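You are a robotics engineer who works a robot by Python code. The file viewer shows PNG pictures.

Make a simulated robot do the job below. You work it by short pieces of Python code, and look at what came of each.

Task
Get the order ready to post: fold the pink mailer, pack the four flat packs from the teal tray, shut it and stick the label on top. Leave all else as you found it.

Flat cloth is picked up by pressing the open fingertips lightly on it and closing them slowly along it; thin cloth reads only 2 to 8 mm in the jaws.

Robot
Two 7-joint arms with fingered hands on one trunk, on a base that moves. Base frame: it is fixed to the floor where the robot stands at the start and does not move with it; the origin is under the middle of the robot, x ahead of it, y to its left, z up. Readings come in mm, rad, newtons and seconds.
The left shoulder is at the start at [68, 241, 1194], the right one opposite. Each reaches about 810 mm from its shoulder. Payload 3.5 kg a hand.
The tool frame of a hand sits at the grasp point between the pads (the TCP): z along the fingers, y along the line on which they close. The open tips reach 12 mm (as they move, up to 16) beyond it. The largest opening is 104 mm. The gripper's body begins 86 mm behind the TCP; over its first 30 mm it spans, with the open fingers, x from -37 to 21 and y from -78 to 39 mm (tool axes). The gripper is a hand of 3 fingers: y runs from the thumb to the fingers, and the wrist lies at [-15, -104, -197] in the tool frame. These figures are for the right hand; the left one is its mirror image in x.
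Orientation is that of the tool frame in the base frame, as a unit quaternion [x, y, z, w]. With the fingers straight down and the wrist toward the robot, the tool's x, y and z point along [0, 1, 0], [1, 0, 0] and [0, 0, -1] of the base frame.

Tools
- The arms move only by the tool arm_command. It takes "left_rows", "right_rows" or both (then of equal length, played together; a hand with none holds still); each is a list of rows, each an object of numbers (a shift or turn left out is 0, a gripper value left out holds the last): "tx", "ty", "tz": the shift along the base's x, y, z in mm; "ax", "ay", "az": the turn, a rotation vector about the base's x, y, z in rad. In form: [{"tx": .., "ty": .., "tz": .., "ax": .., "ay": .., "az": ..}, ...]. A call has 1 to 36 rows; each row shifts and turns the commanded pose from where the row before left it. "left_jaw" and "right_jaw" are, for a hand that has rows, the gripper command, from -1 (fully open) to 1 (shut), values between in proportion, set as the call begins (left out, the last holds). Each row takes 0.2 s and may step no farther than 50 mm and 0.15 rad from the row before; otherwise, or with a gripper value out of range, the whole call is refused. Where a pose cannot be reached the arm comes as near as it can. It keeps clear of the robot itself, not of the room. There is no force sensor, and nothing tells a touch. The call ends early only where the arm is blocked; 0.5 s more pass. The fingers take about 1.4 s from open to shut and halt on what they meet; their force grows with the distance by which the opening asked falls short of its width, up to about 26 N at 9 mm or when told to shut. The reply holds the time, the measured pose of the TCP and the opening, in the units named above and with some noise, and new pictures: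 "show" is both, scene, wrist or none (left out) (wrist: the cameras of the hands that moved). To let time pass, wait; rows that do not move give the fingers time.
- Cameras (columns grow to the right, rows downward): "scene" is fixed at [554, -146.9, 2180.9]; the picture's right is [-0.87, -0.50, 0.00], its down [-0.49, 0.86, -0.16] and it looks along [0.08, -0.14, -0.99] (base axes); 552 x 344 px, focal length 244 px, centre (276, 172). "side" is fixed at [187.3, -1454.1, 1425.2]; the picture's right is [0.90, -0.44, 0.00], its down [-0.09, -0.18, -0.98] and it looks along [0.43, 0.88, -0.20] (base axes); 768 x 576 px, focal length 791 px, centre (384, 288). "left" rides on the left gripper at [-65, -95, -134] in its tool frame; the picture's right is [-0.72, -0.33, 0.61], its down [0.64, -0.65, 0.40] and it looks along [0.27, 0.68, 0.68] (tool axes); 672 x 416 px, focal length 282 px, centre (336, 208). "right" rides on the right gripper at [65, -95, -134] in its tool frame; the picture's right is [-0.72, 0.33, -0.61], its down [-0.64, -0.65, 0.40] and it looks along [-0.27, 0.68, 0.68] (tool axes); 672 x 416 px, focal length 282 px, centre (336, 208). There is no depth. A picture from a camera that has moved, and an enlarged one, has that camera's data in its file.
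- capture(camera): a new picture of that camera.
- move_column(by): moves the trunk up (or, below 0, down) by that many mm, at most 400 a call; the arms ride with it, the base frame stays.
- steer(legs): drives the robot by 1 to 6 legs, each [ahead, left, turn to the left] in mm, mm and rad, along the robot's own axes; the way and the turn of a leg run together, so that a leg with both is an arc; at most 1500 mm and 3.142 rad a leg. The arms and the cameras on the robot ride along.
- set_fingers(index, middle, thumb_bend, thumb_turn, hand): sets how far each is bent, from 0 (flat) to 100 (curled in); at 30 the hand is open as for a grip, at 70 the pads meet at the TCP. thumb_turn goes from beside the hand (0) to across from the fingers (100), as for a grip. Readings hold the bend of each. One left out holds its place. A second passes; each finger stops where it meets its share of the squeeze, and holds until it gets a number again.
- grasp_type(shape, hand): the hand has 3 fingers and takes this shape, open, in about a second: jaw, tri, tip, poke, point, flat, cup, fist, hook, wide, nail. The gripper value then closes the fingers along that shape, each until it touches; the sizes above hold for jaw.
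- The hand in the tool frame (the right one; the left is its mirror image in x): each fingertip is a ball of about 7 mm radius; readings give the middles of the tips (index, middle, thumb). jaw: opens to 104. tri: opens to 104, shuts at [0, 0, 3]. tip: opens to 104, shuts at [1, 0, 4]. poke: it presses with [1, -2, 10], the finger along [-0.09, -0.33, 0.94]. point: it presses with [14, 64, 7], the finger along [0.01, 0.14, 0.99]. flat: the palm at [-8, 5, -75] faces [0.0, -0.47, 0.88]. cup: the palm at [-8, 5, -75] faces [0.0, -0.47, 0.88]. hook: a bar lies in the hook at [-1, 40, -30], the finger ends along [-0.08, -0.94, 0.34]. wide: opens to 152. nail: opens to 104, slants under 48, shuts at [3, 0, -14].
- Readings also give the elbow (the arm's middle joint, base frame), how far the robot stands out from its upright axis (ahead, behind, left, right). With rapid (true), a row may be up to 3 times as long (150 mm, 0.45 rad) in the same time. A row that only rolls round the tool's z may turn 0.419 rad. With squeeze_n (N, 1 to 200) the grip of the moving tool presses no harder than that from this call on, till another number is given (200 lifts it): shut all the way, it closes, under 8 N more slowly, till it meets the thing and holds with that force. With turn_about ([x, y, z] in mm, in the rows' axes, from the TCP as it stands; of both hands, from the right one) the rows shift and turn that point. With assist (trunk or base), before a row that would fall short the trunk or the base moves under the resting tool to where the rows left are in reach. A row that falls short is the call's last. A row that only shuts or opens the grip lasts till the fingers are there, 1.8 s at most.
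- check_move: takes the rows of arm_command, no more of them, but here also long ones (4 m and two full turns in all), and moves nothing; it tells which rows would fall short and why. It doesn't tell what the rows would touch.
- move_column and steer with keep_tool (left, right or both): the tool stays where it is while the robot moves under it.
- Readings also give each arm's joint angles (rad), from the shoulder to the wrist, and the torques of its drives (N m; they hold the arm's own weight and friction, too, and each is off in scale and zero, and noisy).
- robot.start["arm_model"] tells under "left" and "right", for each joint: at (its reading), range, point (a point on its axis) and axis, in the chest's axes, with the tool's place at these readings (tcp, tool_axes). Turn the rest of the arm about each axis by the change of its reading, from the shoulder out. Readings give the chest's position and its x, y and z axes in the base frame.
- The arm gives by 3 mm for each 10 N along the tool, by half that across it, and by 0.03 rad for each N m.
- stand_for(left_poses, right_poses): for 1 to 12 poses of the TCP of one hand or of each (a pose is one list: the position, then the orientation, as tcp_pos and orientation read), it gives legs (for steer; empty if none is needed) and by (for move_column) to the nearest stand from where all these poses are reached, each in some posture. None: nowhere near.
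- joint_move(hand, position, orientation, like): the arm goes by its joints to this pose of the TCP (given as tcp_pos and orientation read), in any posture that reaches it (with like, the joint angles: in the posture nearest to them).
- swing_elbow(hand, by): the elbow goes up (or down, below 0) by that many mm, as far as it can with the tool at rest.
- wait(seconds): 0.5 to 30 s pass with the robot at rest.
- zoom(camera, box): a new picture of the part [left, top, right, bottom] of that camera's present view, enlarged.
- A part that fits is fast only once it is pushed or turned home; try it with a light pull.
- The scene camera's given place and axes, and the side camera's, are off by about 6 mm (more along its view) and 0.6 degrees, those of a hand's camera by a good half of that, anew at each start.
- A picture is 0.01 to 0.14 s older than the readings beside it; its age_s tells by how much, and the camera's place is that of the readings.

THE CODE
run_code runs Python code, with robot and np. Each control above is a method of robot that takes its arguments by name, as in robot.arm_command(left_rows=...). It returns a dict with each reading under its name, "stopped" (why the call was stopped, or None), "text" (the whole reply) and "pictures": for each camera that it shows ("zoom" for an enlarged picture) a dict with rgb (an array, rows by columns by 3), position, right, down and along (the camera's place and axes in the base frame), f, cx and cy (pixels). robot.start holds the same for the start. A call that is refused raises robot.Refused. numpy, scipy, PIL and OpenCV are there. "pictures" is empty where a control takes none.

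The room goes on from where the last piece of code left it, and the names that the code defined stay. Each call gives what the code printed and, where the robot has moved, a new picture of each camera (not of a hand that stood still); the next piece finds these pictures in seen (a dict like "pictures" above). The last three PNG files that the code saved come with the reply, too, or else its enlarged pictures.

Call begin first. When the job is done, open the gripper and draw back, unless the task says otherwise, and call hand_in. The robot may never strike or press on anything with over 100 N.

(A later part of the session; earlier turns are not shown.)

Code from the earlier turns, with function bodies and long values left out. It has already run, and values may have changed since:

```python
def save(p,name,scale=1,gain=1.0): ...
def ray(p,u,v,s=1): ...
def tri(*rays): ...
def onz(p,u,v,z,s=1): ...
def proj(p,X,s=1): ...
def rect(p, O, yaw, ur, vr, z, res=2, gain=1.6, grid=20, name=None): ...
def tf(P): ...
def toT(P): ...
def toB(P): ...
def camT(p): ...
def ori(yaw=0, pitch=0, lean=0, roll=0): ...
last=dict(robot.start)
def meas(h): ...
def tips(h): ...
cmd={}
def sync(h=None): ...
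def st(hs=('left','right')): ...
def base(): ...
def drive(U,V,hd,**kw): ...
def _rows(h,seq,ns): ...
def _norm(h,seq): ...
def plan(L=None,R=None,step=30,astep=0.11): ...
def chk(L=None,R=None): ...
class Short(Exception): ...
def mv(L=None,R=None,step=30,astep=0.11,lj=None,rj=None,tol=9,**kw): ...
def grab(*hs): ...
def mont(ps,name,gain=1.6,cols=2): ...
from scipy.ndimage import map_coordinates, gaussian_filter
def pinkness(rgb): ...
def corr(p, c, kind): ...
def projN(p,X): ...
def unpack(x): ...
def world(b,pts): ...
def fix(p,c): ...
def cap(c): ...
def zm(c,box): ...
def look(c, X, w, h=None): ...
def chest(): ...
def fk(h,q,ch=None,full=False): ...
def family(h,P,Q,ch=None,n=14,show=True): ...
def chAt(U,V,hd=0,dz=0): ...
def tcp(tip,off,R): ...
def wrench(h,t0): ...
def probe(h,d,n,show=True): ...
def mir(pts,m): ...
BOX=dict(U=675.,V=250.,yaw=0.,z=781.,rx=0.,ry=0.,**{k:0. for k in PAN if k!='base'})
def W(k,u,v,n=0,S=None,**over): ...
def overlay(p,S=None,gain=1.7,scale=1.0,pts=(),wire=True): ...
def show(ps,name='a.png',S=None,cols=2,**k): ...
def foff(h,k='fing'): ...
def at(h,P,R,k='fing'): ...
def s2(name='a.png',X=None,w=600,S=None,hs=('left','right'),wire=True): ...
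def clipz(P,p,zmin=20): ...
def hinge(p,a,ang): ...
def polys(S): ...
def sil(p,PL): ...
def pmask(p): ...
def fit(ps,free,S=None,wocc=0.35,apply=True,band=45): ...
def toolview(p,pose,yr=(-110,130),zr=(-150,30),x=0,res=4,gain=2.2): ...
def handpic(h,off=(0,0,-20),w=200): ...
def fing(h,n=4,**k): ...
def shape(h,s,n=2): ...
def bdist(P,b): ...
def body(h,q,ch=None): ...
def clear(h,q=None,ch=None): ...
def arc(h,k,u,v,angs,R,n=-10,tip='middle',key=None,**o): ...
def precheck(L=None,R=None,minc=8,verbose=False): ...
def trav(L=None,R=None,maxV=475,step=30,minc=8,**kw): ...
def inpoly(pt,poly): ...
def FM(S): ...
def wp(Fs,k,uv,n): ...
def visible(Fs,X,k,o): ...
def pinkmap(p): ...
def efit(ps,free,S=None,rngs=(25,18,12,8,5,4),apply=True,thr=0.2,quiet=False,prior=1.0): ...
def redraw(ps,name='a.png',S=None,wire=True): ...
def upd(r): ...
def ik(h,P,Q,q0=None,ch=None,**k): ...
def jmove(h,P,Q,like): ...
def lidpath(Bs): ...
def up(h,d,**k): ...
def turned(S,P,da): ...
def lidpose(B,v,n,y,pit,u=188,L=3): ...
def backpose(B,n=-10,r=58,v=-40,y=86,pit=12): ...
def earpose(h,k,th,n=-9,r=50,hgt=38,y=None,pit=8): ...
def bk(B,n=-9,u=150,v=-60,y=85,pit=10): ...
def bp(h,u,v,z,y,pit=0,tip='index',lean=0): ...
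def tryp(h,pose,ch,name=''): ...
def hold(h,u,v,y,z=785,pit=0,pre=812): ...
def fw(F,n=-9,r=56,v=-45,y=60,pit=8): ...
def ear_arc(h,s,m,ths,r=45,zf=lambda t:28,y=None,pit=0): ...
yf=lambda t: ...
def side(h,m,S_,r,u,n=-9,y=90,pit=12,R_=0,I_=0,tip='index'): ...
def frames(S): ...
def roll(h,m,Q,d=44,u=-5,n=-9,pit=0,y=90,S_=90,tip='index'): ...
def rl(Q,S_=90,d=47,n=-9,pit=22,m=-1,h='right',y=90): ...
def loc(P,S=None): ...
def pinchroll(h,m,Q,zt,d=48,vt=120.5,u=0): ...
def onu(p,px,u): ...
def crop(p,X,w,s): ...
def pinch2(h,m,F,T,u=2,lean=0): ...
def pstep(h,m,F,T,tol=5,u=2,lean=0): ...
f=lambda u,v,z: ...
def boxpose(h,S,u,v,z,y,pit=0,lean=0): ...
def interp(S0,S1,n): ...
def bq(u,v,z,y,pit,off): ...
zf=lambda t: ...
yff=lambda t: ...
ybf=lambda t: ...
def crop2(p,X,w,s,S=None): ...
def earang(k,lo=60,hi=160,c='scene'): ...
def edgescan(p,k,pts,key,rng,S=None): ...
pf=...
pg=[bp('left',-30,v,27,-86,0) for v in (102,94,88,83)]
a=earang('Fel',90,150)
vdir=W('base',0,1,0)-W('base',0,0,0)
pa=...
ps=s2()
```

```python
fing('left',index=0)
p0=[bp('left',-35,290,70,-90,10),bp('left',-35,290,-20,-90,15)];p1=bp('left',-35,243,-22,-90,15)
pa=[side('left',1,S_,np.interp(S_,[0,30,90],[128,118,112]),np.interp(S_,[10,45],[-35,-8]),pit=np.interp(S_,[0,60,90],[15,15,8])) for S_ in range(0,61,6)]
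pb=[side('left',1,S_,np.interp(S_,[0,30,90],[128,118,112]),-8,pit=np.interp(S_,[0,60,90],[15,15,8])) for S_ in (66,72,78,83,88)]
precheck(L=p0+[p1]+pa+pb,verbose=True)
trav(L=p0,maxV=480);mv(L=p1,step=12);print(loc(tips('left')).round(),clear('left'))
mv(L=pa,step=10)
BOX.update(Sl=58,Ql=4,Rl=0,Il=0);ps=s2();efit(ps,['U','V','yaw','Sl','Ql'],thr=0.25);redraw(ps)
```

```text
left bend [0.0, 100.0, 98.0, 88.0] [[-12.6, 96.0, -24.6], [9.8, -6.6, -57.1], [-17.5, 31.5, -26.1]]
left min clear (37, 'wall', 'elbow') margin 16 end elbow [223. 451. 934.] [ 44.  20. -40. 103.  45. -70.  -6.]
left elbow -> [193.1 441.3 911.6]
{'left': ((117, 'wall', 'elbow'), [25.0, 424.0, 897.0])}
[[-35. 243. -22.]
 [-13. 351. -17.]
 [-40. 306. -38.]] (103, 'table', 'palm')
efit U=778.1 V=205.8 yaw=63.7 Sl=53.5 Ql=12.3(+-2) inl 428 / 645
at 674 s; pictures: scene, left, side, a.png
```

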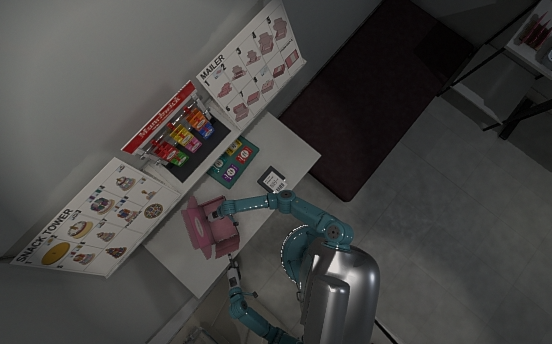

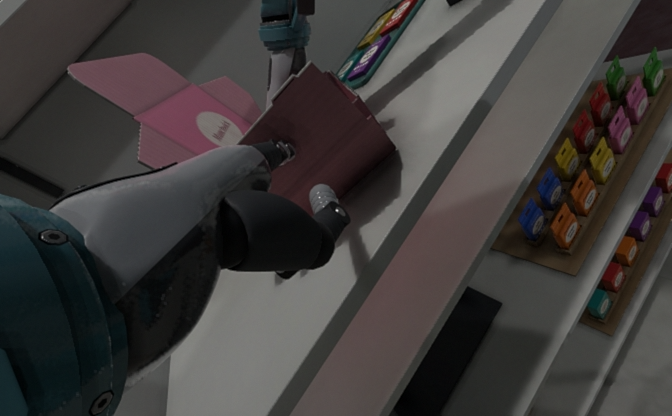

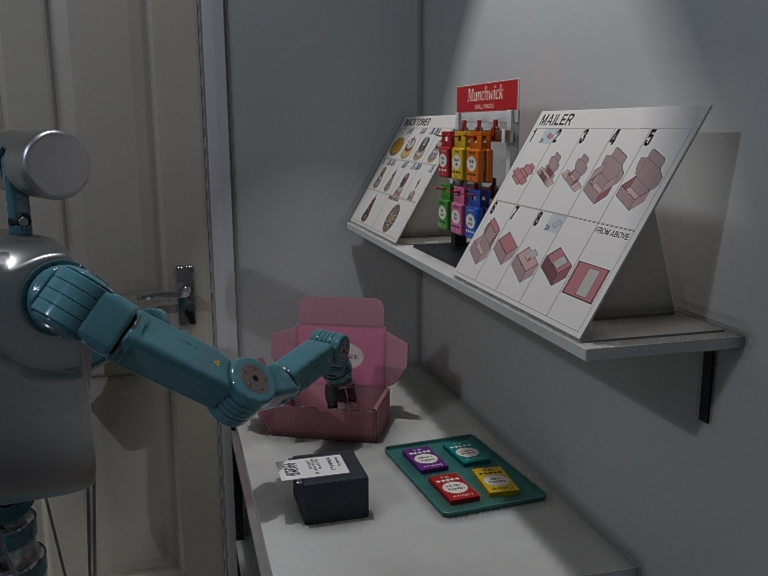

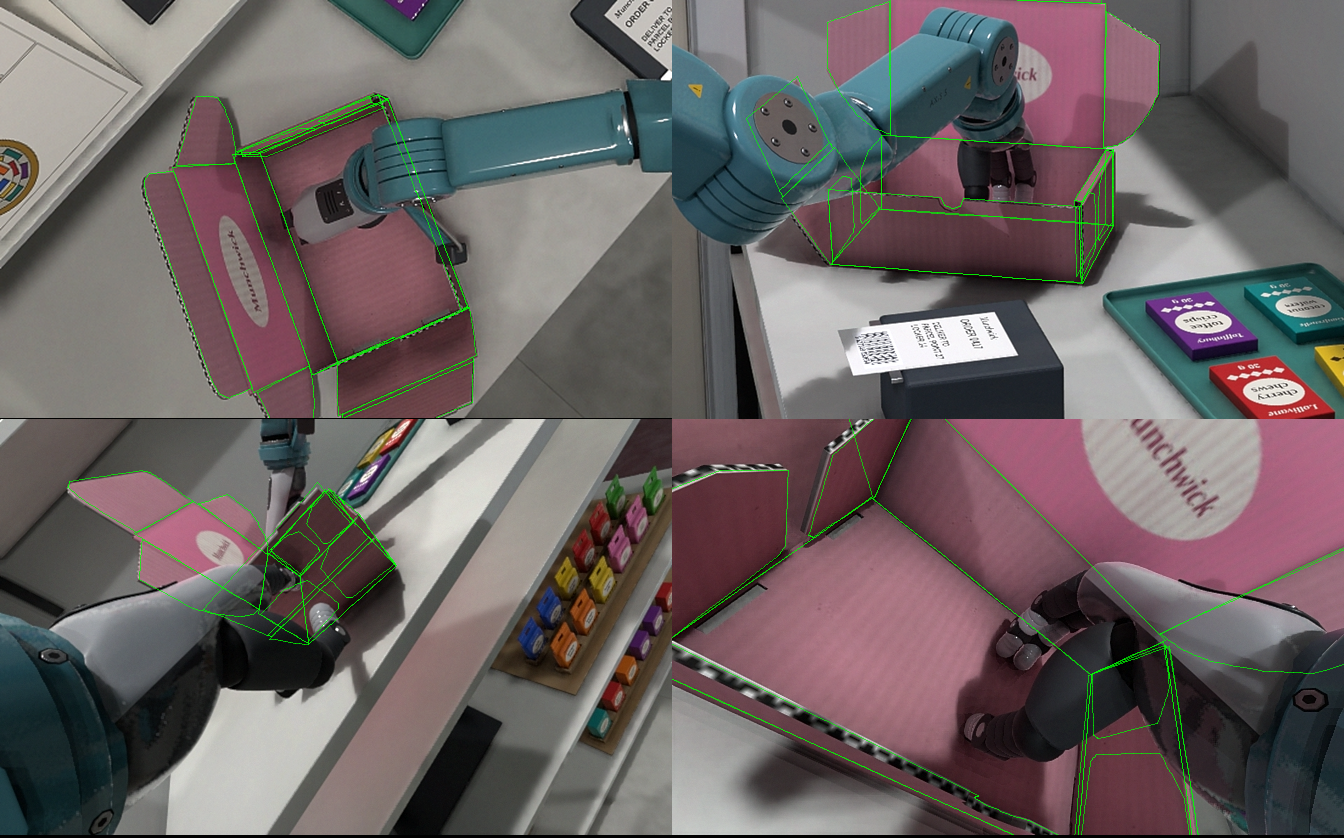

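```python
mv(L=pb,step=8)
BOX.update(Sl=83,Ql=18);ps=s2();efit(ps,['U','V','yaw','Sl','Ql'],thr=0.25)
BOX.update(Ql=0)
pa=[roll('left',1,Q,d=np.interp(Q,[0,90,110],[36,52,55]),pit=np.interp(Q,[0,90],[8,-8]),S_=88.5) for Q in range(10,111,10)]
precheck(L=pa,verbose=True)
mv(L=pa[:5],step=7);print(loc(tips('left'))[0],last['left_bend'])
mv(L=pa[5:],step=7);print(loc(tips('left'))[0],last['left_bend']);st(['left'])
BOX.update(Ql=105,Sl=89);ps=s2();efit(ps,['U','V','yaw','B','F','Sl','Ql'],thr=0.25);redraw(ps)
mont([look('left',W('base',-62,108,72),70),look('right',W('base',0,100,45),220)],'b.png',gain=2.3)
```

```text
efit U=777.7 V=206.0 yaw=63.7 Sl=84.6 Ql=4.7(+-2) inl 435 / 663
left min clear (105, 'handle', 'fore') margin 23 end elbow [315. 378. 965.] [ 55.  -0. -38.  74.  35. -83. -12.]
[-12.1  86.7 113.7] [0.0, 100.0, 98.0, 88.0]
[-5.1 49.4 72.7] [0.0, 100.0, 98.0, 88.0]
left tcp [641.  284.9 833.5] err [-0.2  1.2  1.6] rot err 0.5 open 58.2 elbow [317.3 401.7 979.6] q [ 59.   4. -46.  75.  41. -79.  -7.]
   tips [[731.1, 223.3, 853.7], [646.4, 293.5, 890.9], [664.5, 254.0, 855.2]] bend [0.0, 100.0, 98.0, 88.0]
efit U=777.6 V=205.4 yaw=63.9 B=84.8 F=86.3 Sl=89.5 Ql=105.4 inl 466 / 639
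at 683 s; pictures: scene, left, side, a.png, b.png
```

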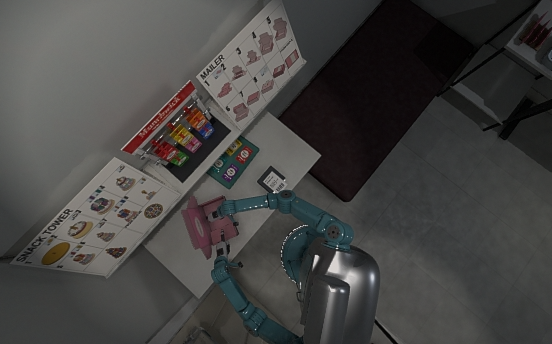

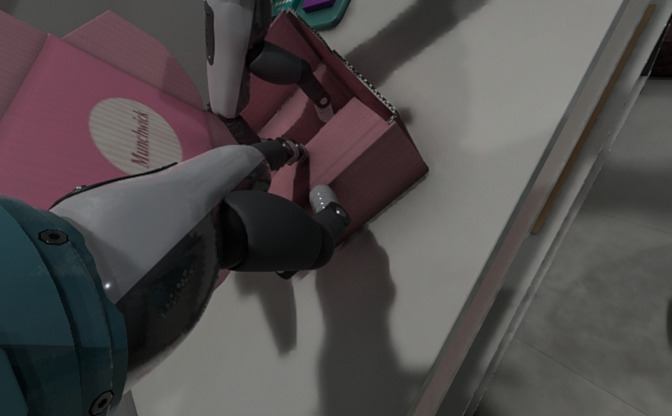

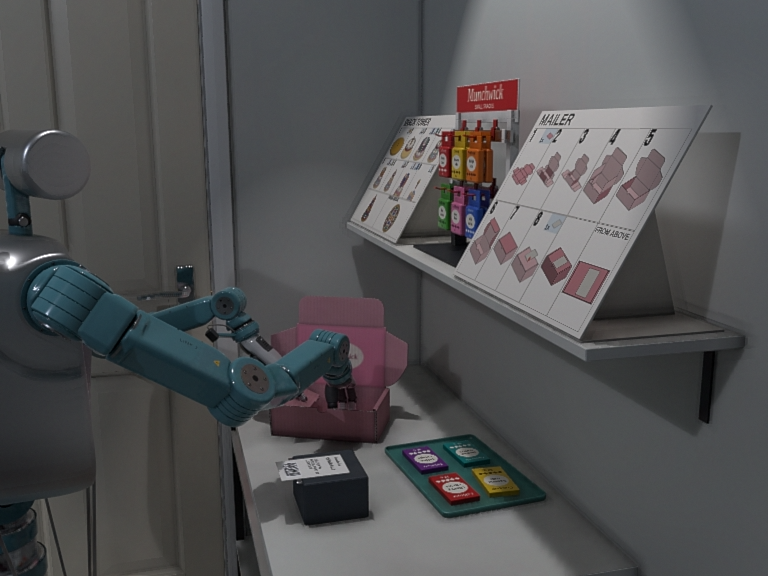

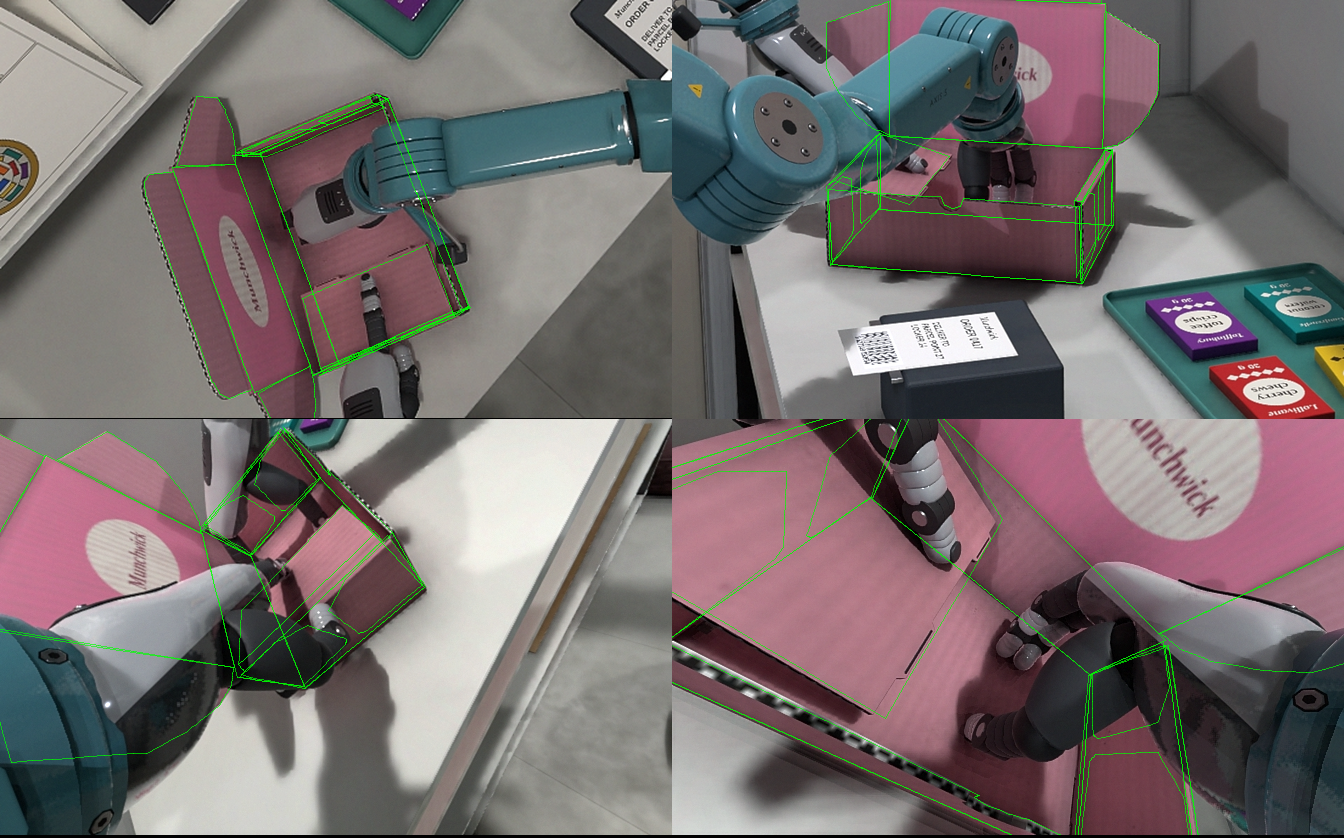

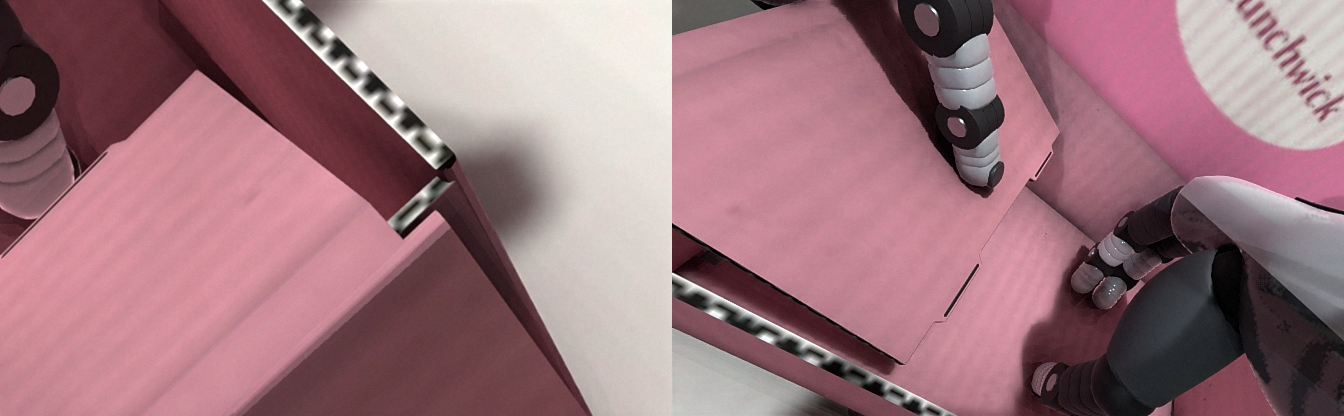

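```python
mv(L=[roll('left',1,Q,d=46,n=-12,pit=np.interp(Q,[0,90],[8,-8]),S_=89) for Q in(90,70,50,30)]+[bp('left',-5,v,z,-90,8) for v,z in((130,122),(160,115),(195,110))],step=12)
mv(L=bp('left',-5,215,130,-90,10))
shape('left','jaw');mv(L=(None,),lj=-0.15);mv(L=[(None,)]*2)
BOX.update(Sl=45,Ql=0,Rl=60,Il=5);ps=s2();fit(ps,['Sl','Rl']);efit(ps,['U','V','yaw','B','F','Sl','Rl','Il'],thr=0.25);redraw(ps);st(['left'])
print(earang('Bel',70,130),earang('Fel',70,130))
```

```text
fit {'Sl': 64.5, 'Rl': 65.2}
efit U=778.0 V=205.4 yaw=63.7 B=84.8 F=85.8 Sl=65.1 Rl=40.5(+-5) Il=24.0(+-5) inl 512 / 719
left tcp [504.9 349.2 868. ] err [-0.2  1.7 -0.2] rot err 0.2 open 59.6 elbow [141.2 490.9 932.3] q [ 33.  34. -30. 121.  51. -71.  -6.]
   tips [[536.0, 327.2, 870.8], [542.7, 342.7, 870.7], [471.2, 365.5, 858.1]] bend [47.0, 47.0, 47.0, 100.0]
(90.0, 0.0) (90.0, 0.013)
at 691 s; pictures: scene, left, side, a.png
```

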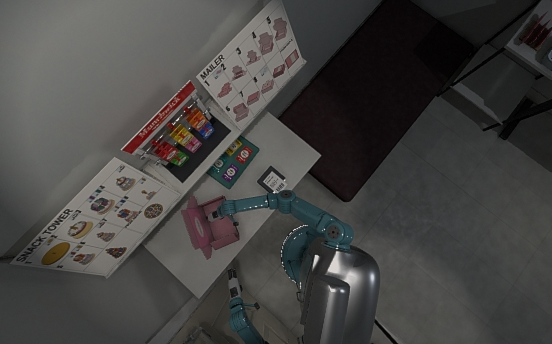

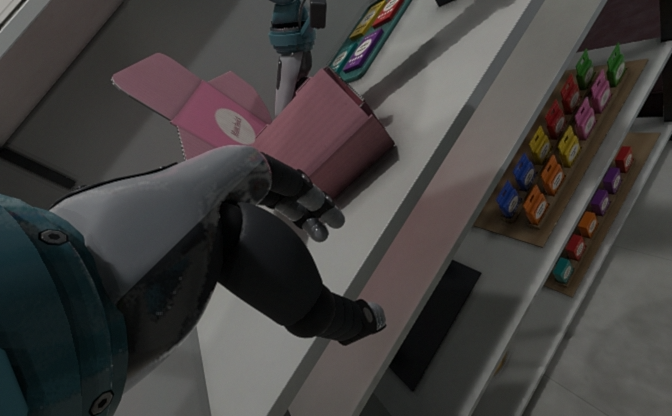

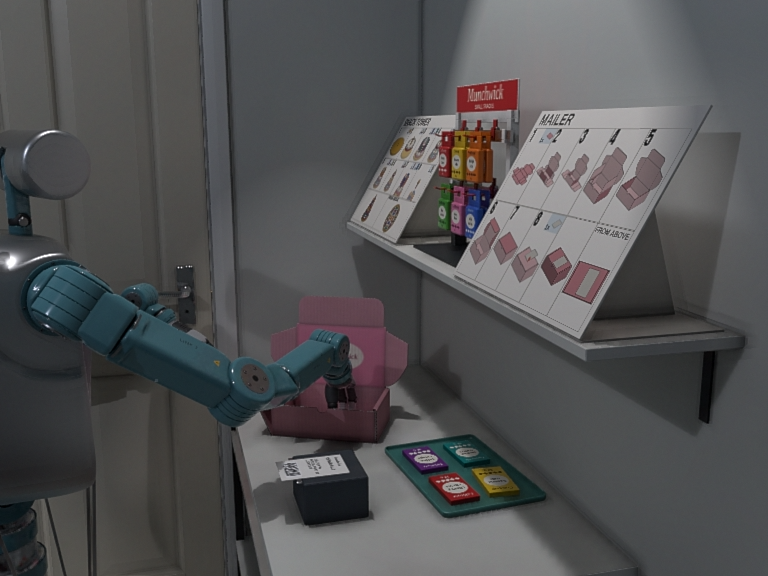

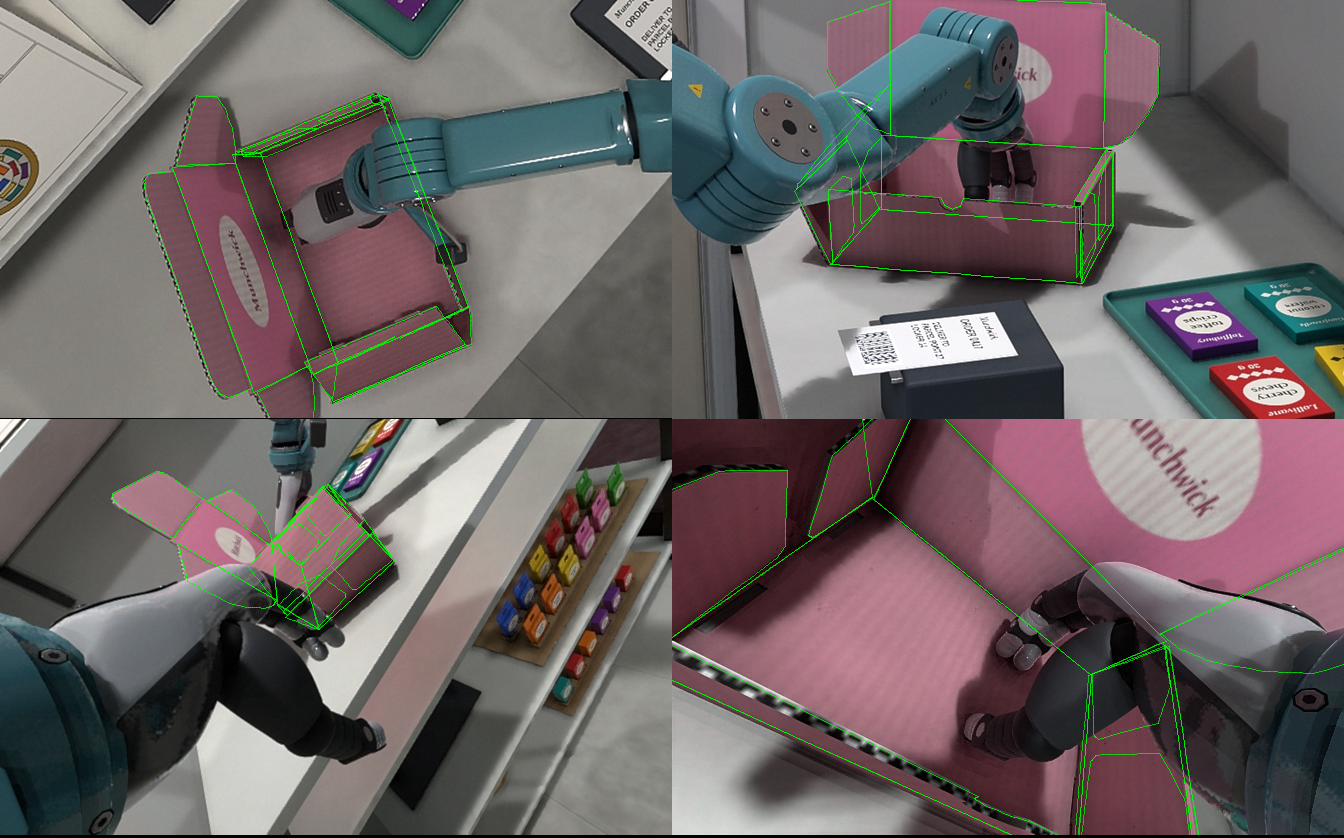

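```python
BOX.update(Rl=0,Il=0,Ql=64)
rll=lambda Q,S_,n=-9,pit=22:rl(Q,S_,n=n,pit=pit,m=1,h='left')
pa=[rll(64,65,n=-28)]+[rll(Q,S_) for S_,Q in((65,64),(73,66),(81,68),(87,72),(88,82),(88,92),(88,102))]
precheck(L=pa,verbose=True)
mv(L=pa[:1],step=20);mv(L=pa[1:],step=8);print(loc(tips('left')).round(1))
def rollsteps(phs,u=-2,lean=0,cv=110,cz=73.5):
    for ph in phs:
        a=np.radians(ph);r=50+2.5*ph/68;F=(cv-r*np.cos(a),cz-r*np.sin(a));vt=np.interp(ph,[0,25,50,70],[130,126,124.5,123]);dz=np.interp(ph,[0,20,50],[24,10,3])
        if not pstep('left',1,F,(vt,F[1]-dz),u=u,lean=lean,tol=4.5): return False
    return True
ok=rollsteps((6,14,22,30,38,45))
BOX.update(Sl=88,Ql=140)
mont([look('left',W('base',-62,108,72),70),look('right',W('base',0,100,35),200),look('scene',W('base',0,100,45),200)],'b.png',gain=2.3)
```

```text
left min clear (62, 'wall', 'elbow') margin 26 end elbow [275. 390. 933.] [ 47.   5. -41.  81.  42. -50. -15.]
[[ -8.7  63.2  77.7]
 [  8.2  63.9  77.3]
 [ -2.8 133.8  49.2]]
[60.1 68.3] -> [[61.3, 67.9], [60.9, 67.1], [130.5, 48.8]] err [-1.2 -1.   0.5] open 55.6 asked 57 t6 0.77
[61.  61.3] -> [[62.4, 61.4], [62.9, 61.0], [128.6, 47.8]] err [-1.5 -0.3  0.7] open 53.3 asked 53 t6 0.48
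[62.9 54.5] -> [[63.0, 55.9], [61.1, 55.3], [126.2, 47.0]] err [ 0.5 -0.2  2. ] open 49.4 asked 49 t6 0.33
[65.7 47.9] -> [[66.9, 48.0], [65.0, 47.8], [126.1, 40.4]] err [-1.5 -1.6  0.7] open 45.3 asked 45 t6 0.18
[69.5 41.9] -> [[70.6, 41.2], [70.5, 41.0], [126.1, 35.5]] err [-1.4  0.6  0.2] open 41.9 asked 41 t6 0.35
[73.5 37. ] -> [[74.2, 36.7], [74.0, 37.3], [124.4, 34.6]] err [-1.2 -0.1  1.1] open 34.7 asked 36 t6 0.27
at 703 s; pictures: scene, left, side, b.png
```

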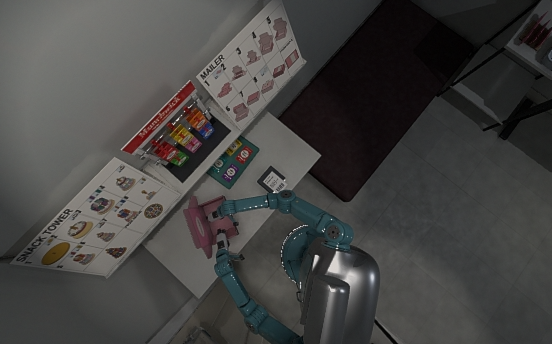

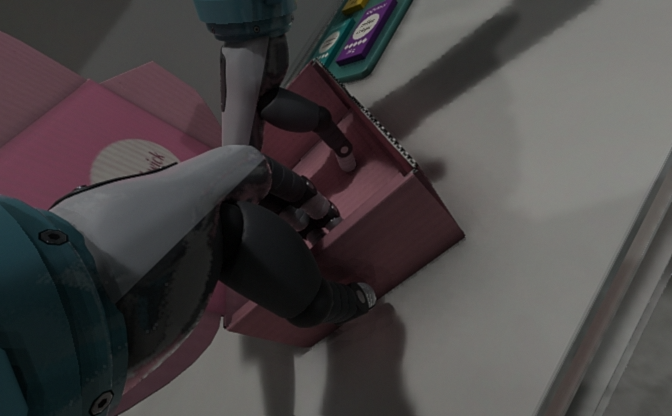

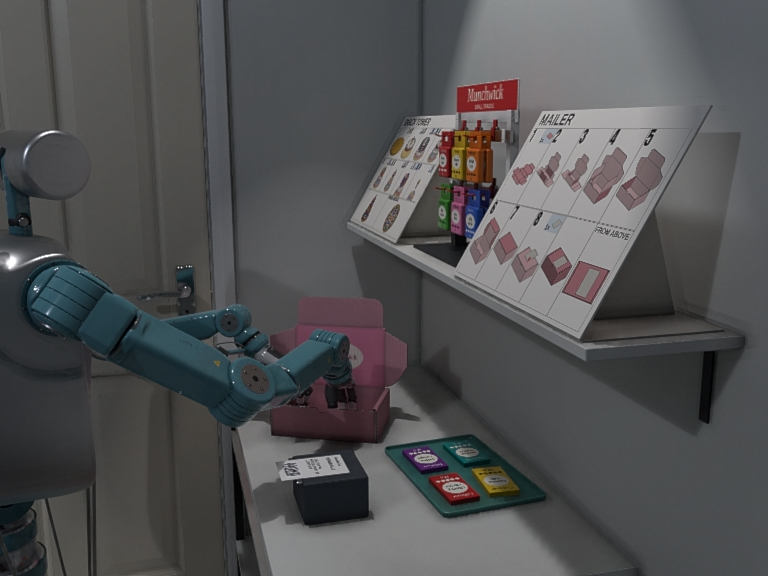

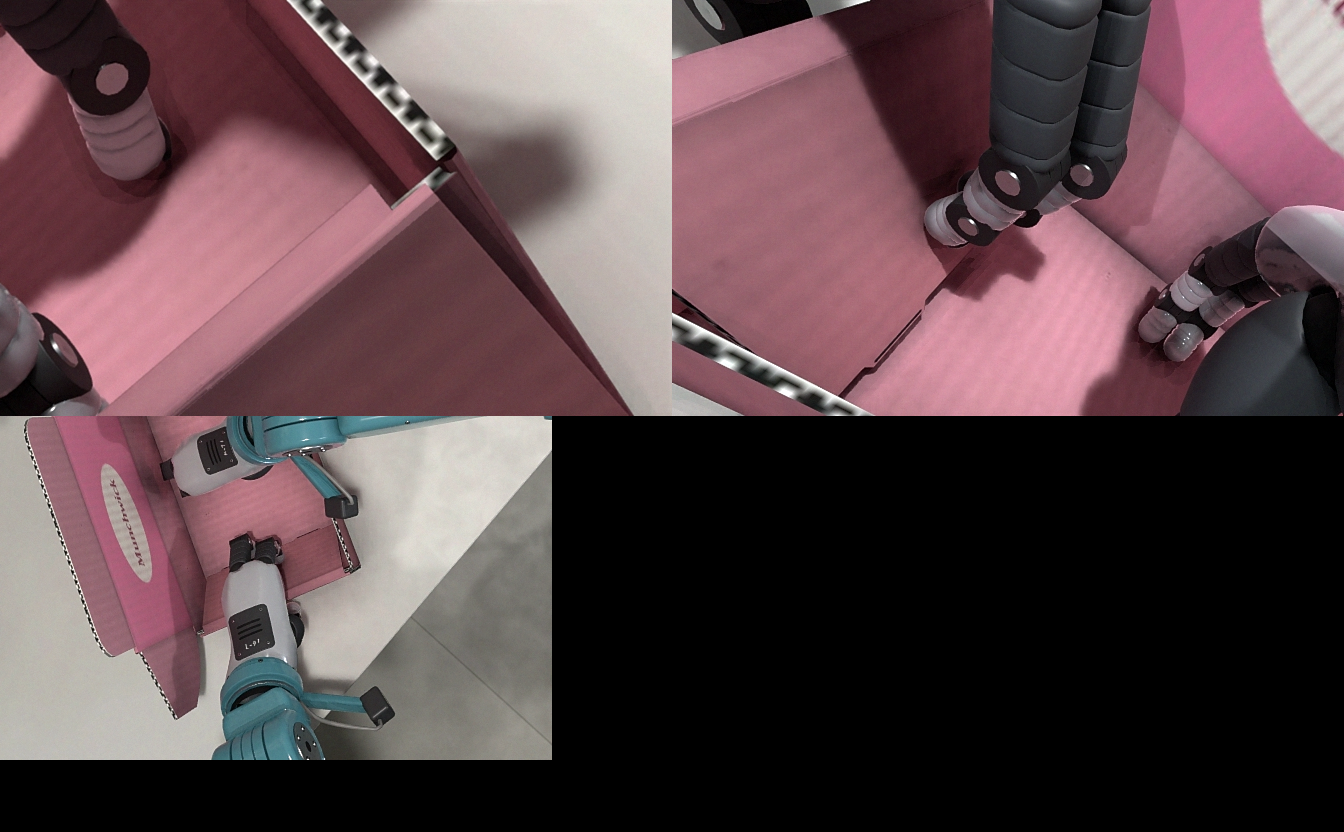

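```python
qs=[]
for phs in ((52,58),(64,),(70,),(74,)):
    ok=rollsteps(phs,cv=109,cz=73)
    qs.append(look('right',W('base',-36,100,5),90))
    if not ok: break
mont(qs,'b.png',gain=2.6)
```

```text
[77.  32.1] -> [[76.8, 31.4], [77.9, 31.0], [125.2, 29.3]] err [0.1 1.  0.1] open 31.5 asked 32 t6 0.16
[81.4 28.8] -> [[83.7, 28.7], [82.8, 29.5], [119.3, 28.2]] err [-0.3  0.8  0.9] open 25.9 asked 28 t6 0.21
[86.  25.9] -> [[87.2, 27.4], [85.6, 28.5], [120.8, 26.5]] err [-0.6 -1.1  2.4] open 24.2 asked 23 t6 -0.54
[91.  23.6] -> [[87.4, 26.7], [85.7, 27.8], [119.4, 25.9]] err [ 0.9 -2.9  3.7] open 22.9 asked 17 t6 -1.67
at 706 s; pictures: scene, left, side, b.png
```

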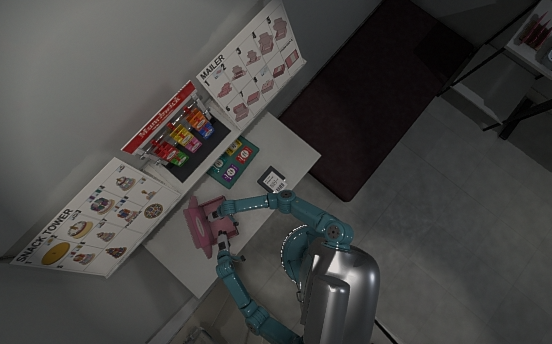

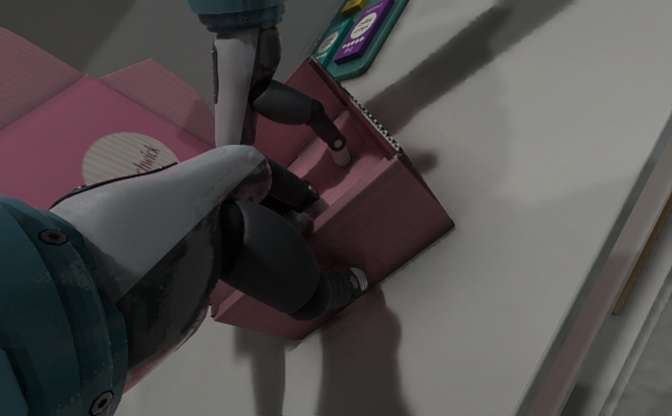

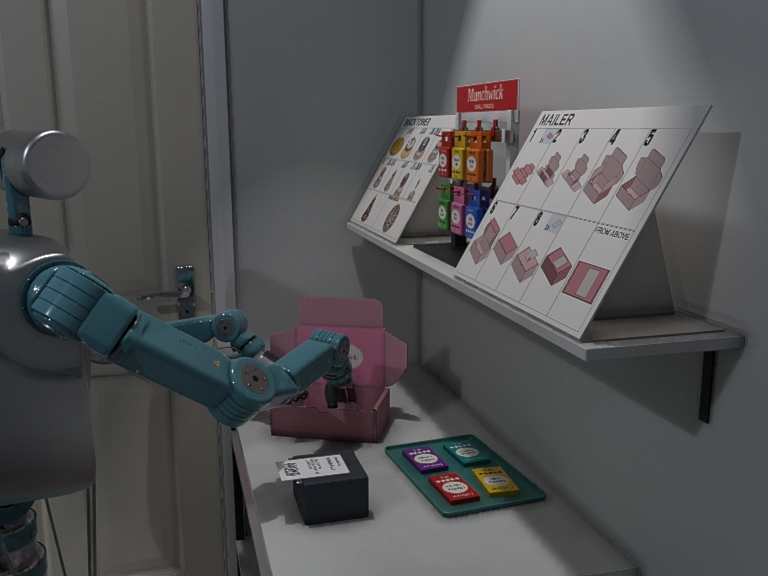

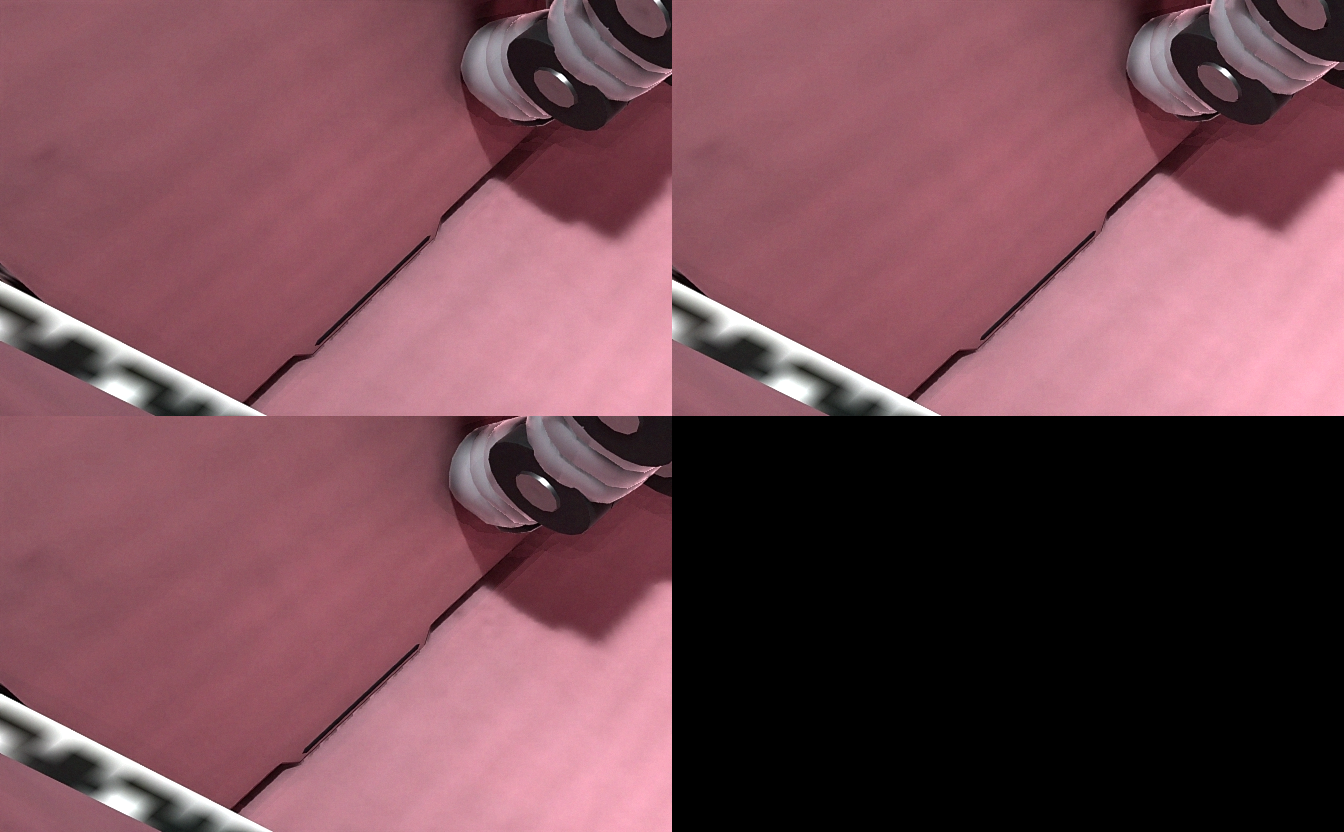

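```python
qs=[]
for F,T in (((88,29),(121.5,28)),((92,30),(121.5,29)),((96,30),(121.5,29))):
    ok=pstep('left',1,F,T,u=-2,tol=5)
    qs.append(look('right',W('base',-36,100,5),90))
    if not ok: break
qs.append(look('left',W('base',-62,108,72),50))
mont(qs,'b.png',gain=2.6)
```

```text
[88 29] -> [[86.0, 28.0], [84.7, 28.3], [119.7, 28.7]] err [ 1.1 -0.5 -0.1] open 22.0 asked 19 t6 -0.35
[92 30] -> [[88.9, 28.6], [88.3, 29.6], [121.0, 29.2]] err [-0.3 -1.2 -0.5] open 19.7 asked 15 t6 -0.59
[96 30] -> [[94.6, 29.3], [93.3, 29.1], [120.5, 30.3]] err [-0.4 -1.5 -1.2] open 17.2 asked 11 t6 -0.06
at 709 s; pictures: scene, left, side, b.png
```

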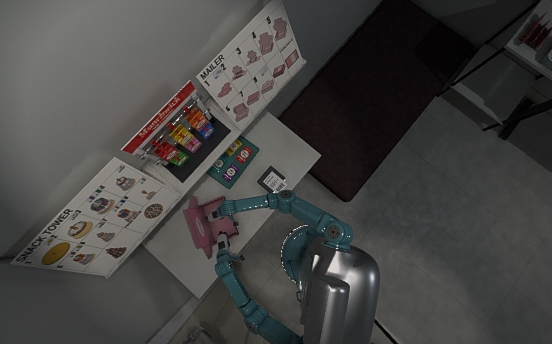

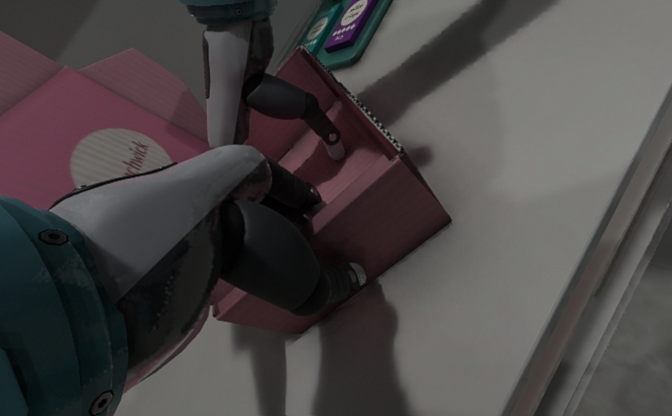

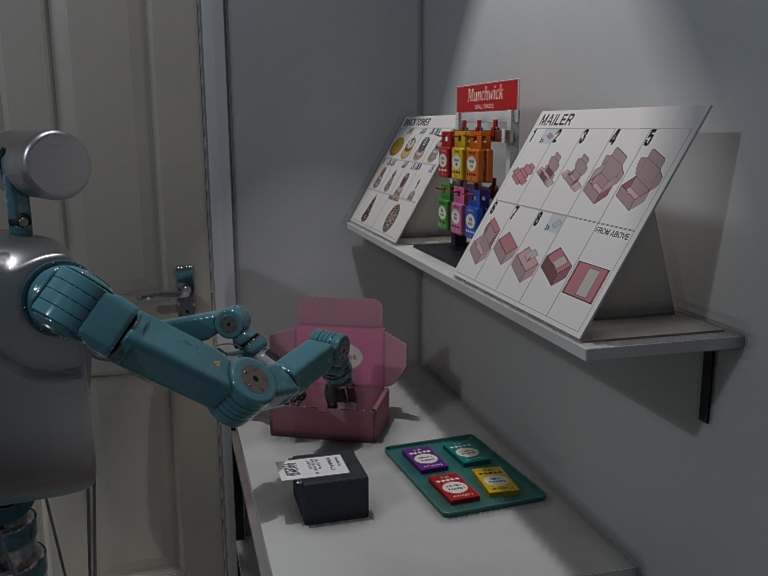

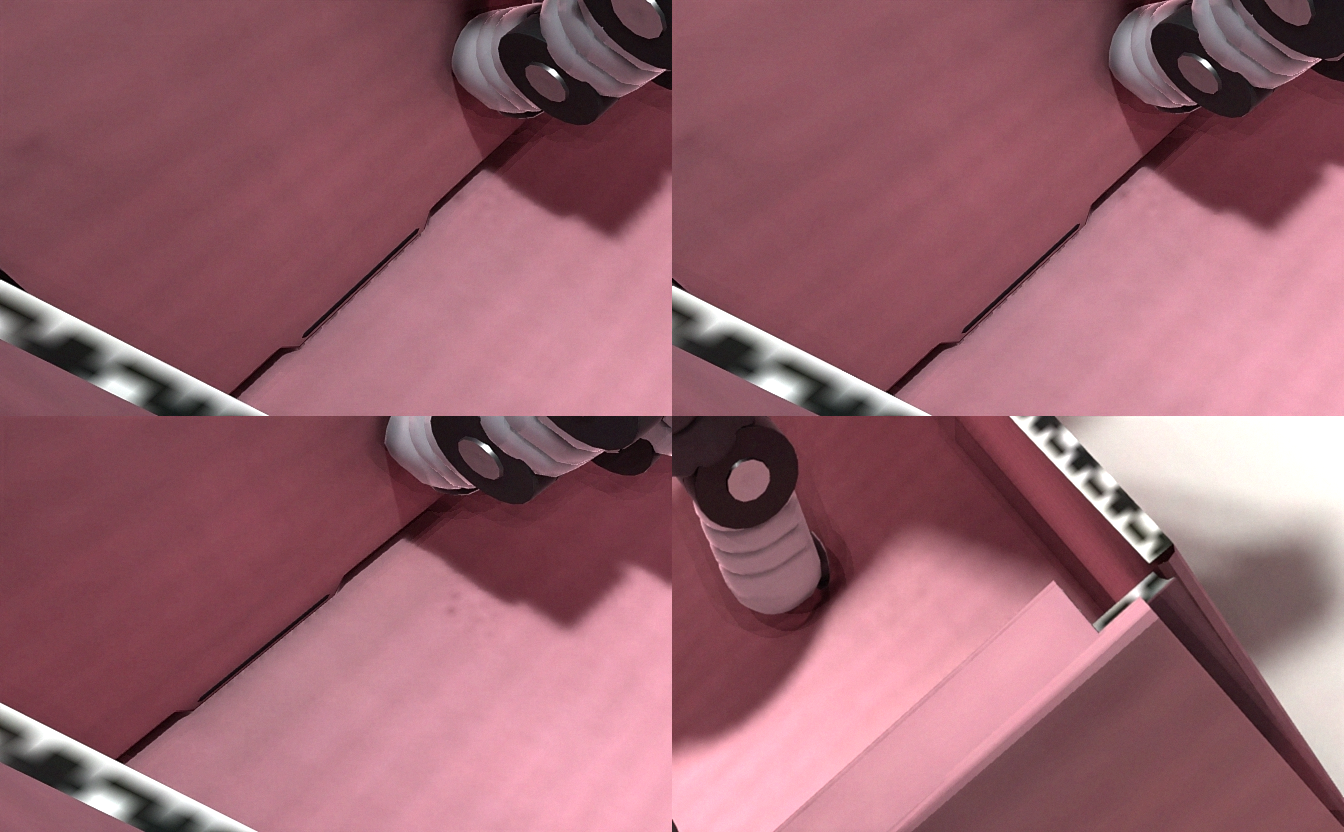

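```python
qs=[]
for F,T in (((98.5,29),(121.5,29)),((101,28.5),(121.5,29))):
    ok=pstep('left',1,F,T,u=-2,tol=5)
    qs.append(look('right',W('base',-36,102,5),70))
    if not ok: break
qs.append(look('right',W('base',36,102,5),70))
qs.append(look('left',W('base',-62,108,72),50))
mont(qs,'b.png',gain=2.8)
```

```text
[98.5 29. ] -> [[95.8, 28.8], [94.9, 29.3], [120.7, 30.6]] err [ 0.5 -1.7 -0.9] open 16.3 asked 8 t6 -0.27
[101.   28.5] -> [[101.9, 25.5], [100.2, 26.4], [120.0, 28.8]] err [-1.3  0.5 -3.3] open 14.6 asked 6 t6 0.92
at 711 s; pictures: scene, left, side, b.png
```

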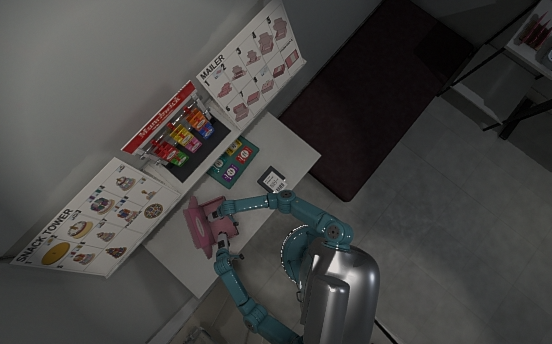

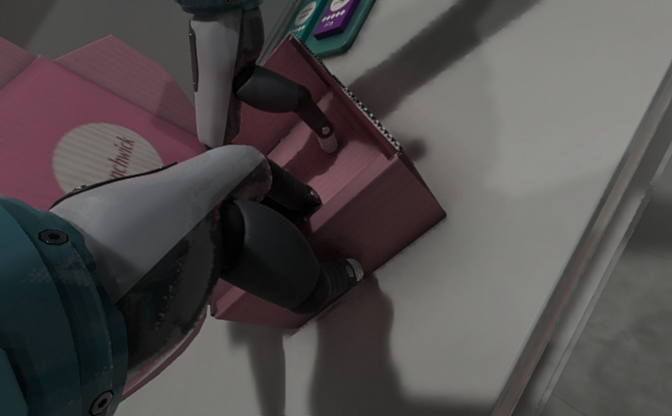

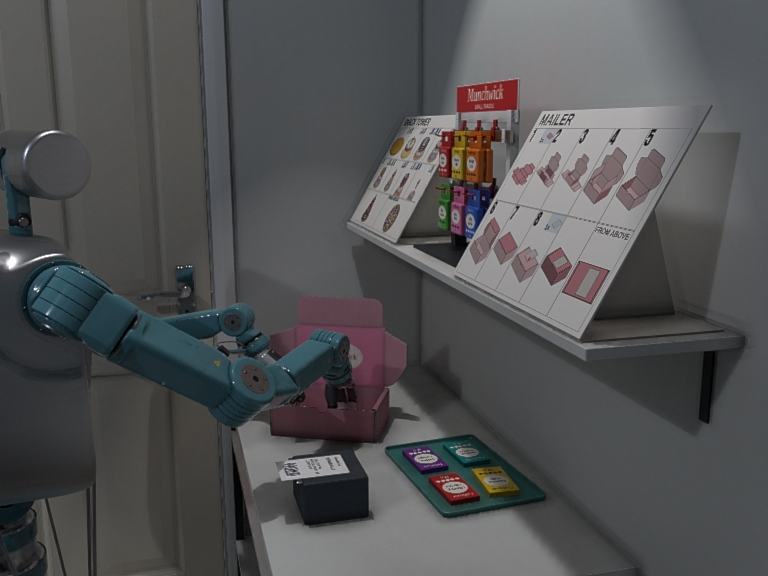

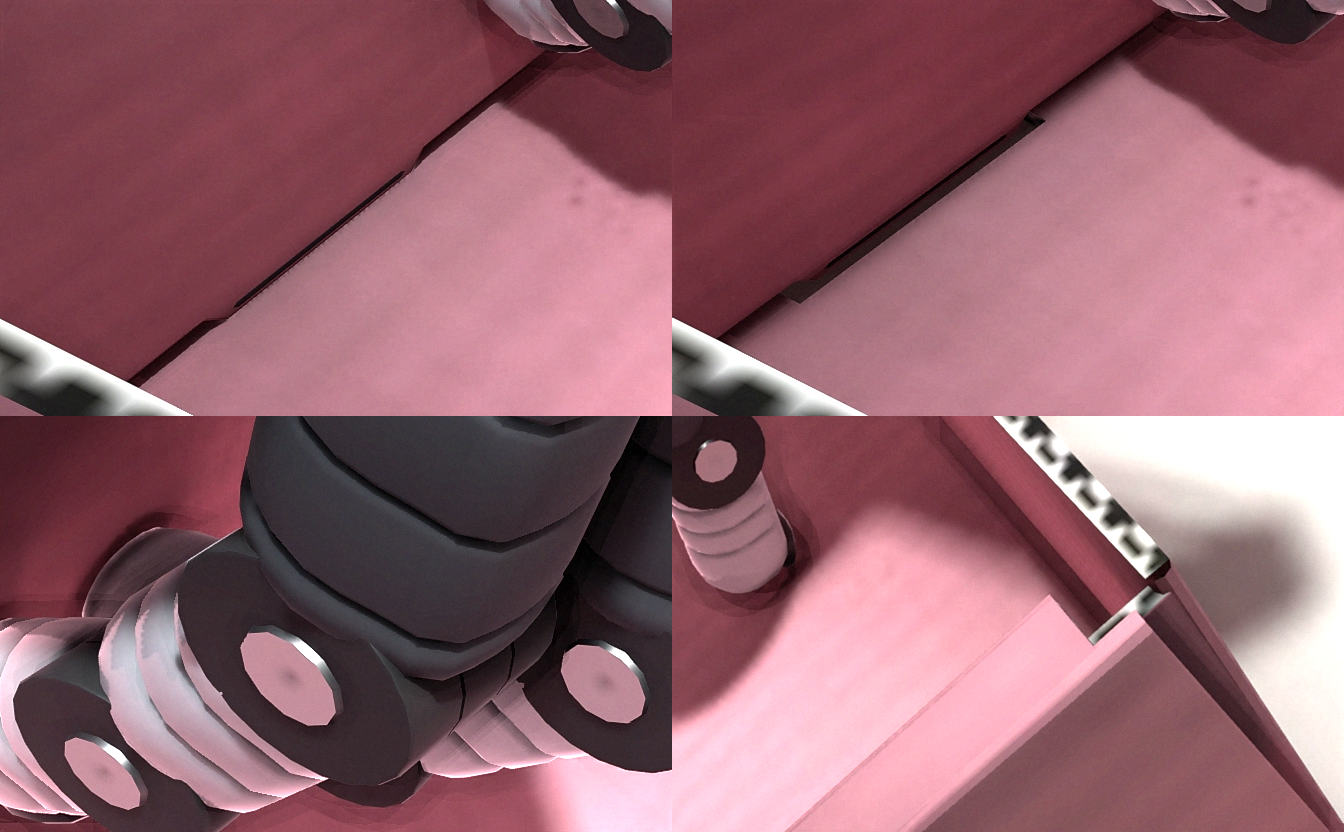

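```python
qs=[]
p,R=cmd['left']
for w_ in (16,26):
    mv(L=[(p-[0,0,2],R)]*3,lj=1-w_/52,tol=15)
    qs.append(look('right',W('base',-36,104,5),70))
mv(L=[(None,)]*2,lj=1-44/52)
mv(L=(cmd['left'][0]+[0,0,100],),step=15)
upd(robot.wait(seconds=1))
qs+=[look('right',W('base',-36,104,5),70),look('right',W('base',36,104,5),70)]
mont(qs,'b.png',gain=3.0)
BOX.update(Sl=90,Ql=0,Rl=90,Il=90,Fel=90,Bel=90);ps=s2();efit(ps,['U','V','yaw','B','F','L','Wl','Wr','Sl'],thr=0.25);redraw(ps)
```

```text
efit U=776.3 V=204.3 yaw=63.6 B=80.1 F=87.7 L=8.3 Wl=3.4 Wr=29.5 Sl=88.1 inl 497 / 679
at 716 s; pictures: scene, left, side, b.png, a.png
```

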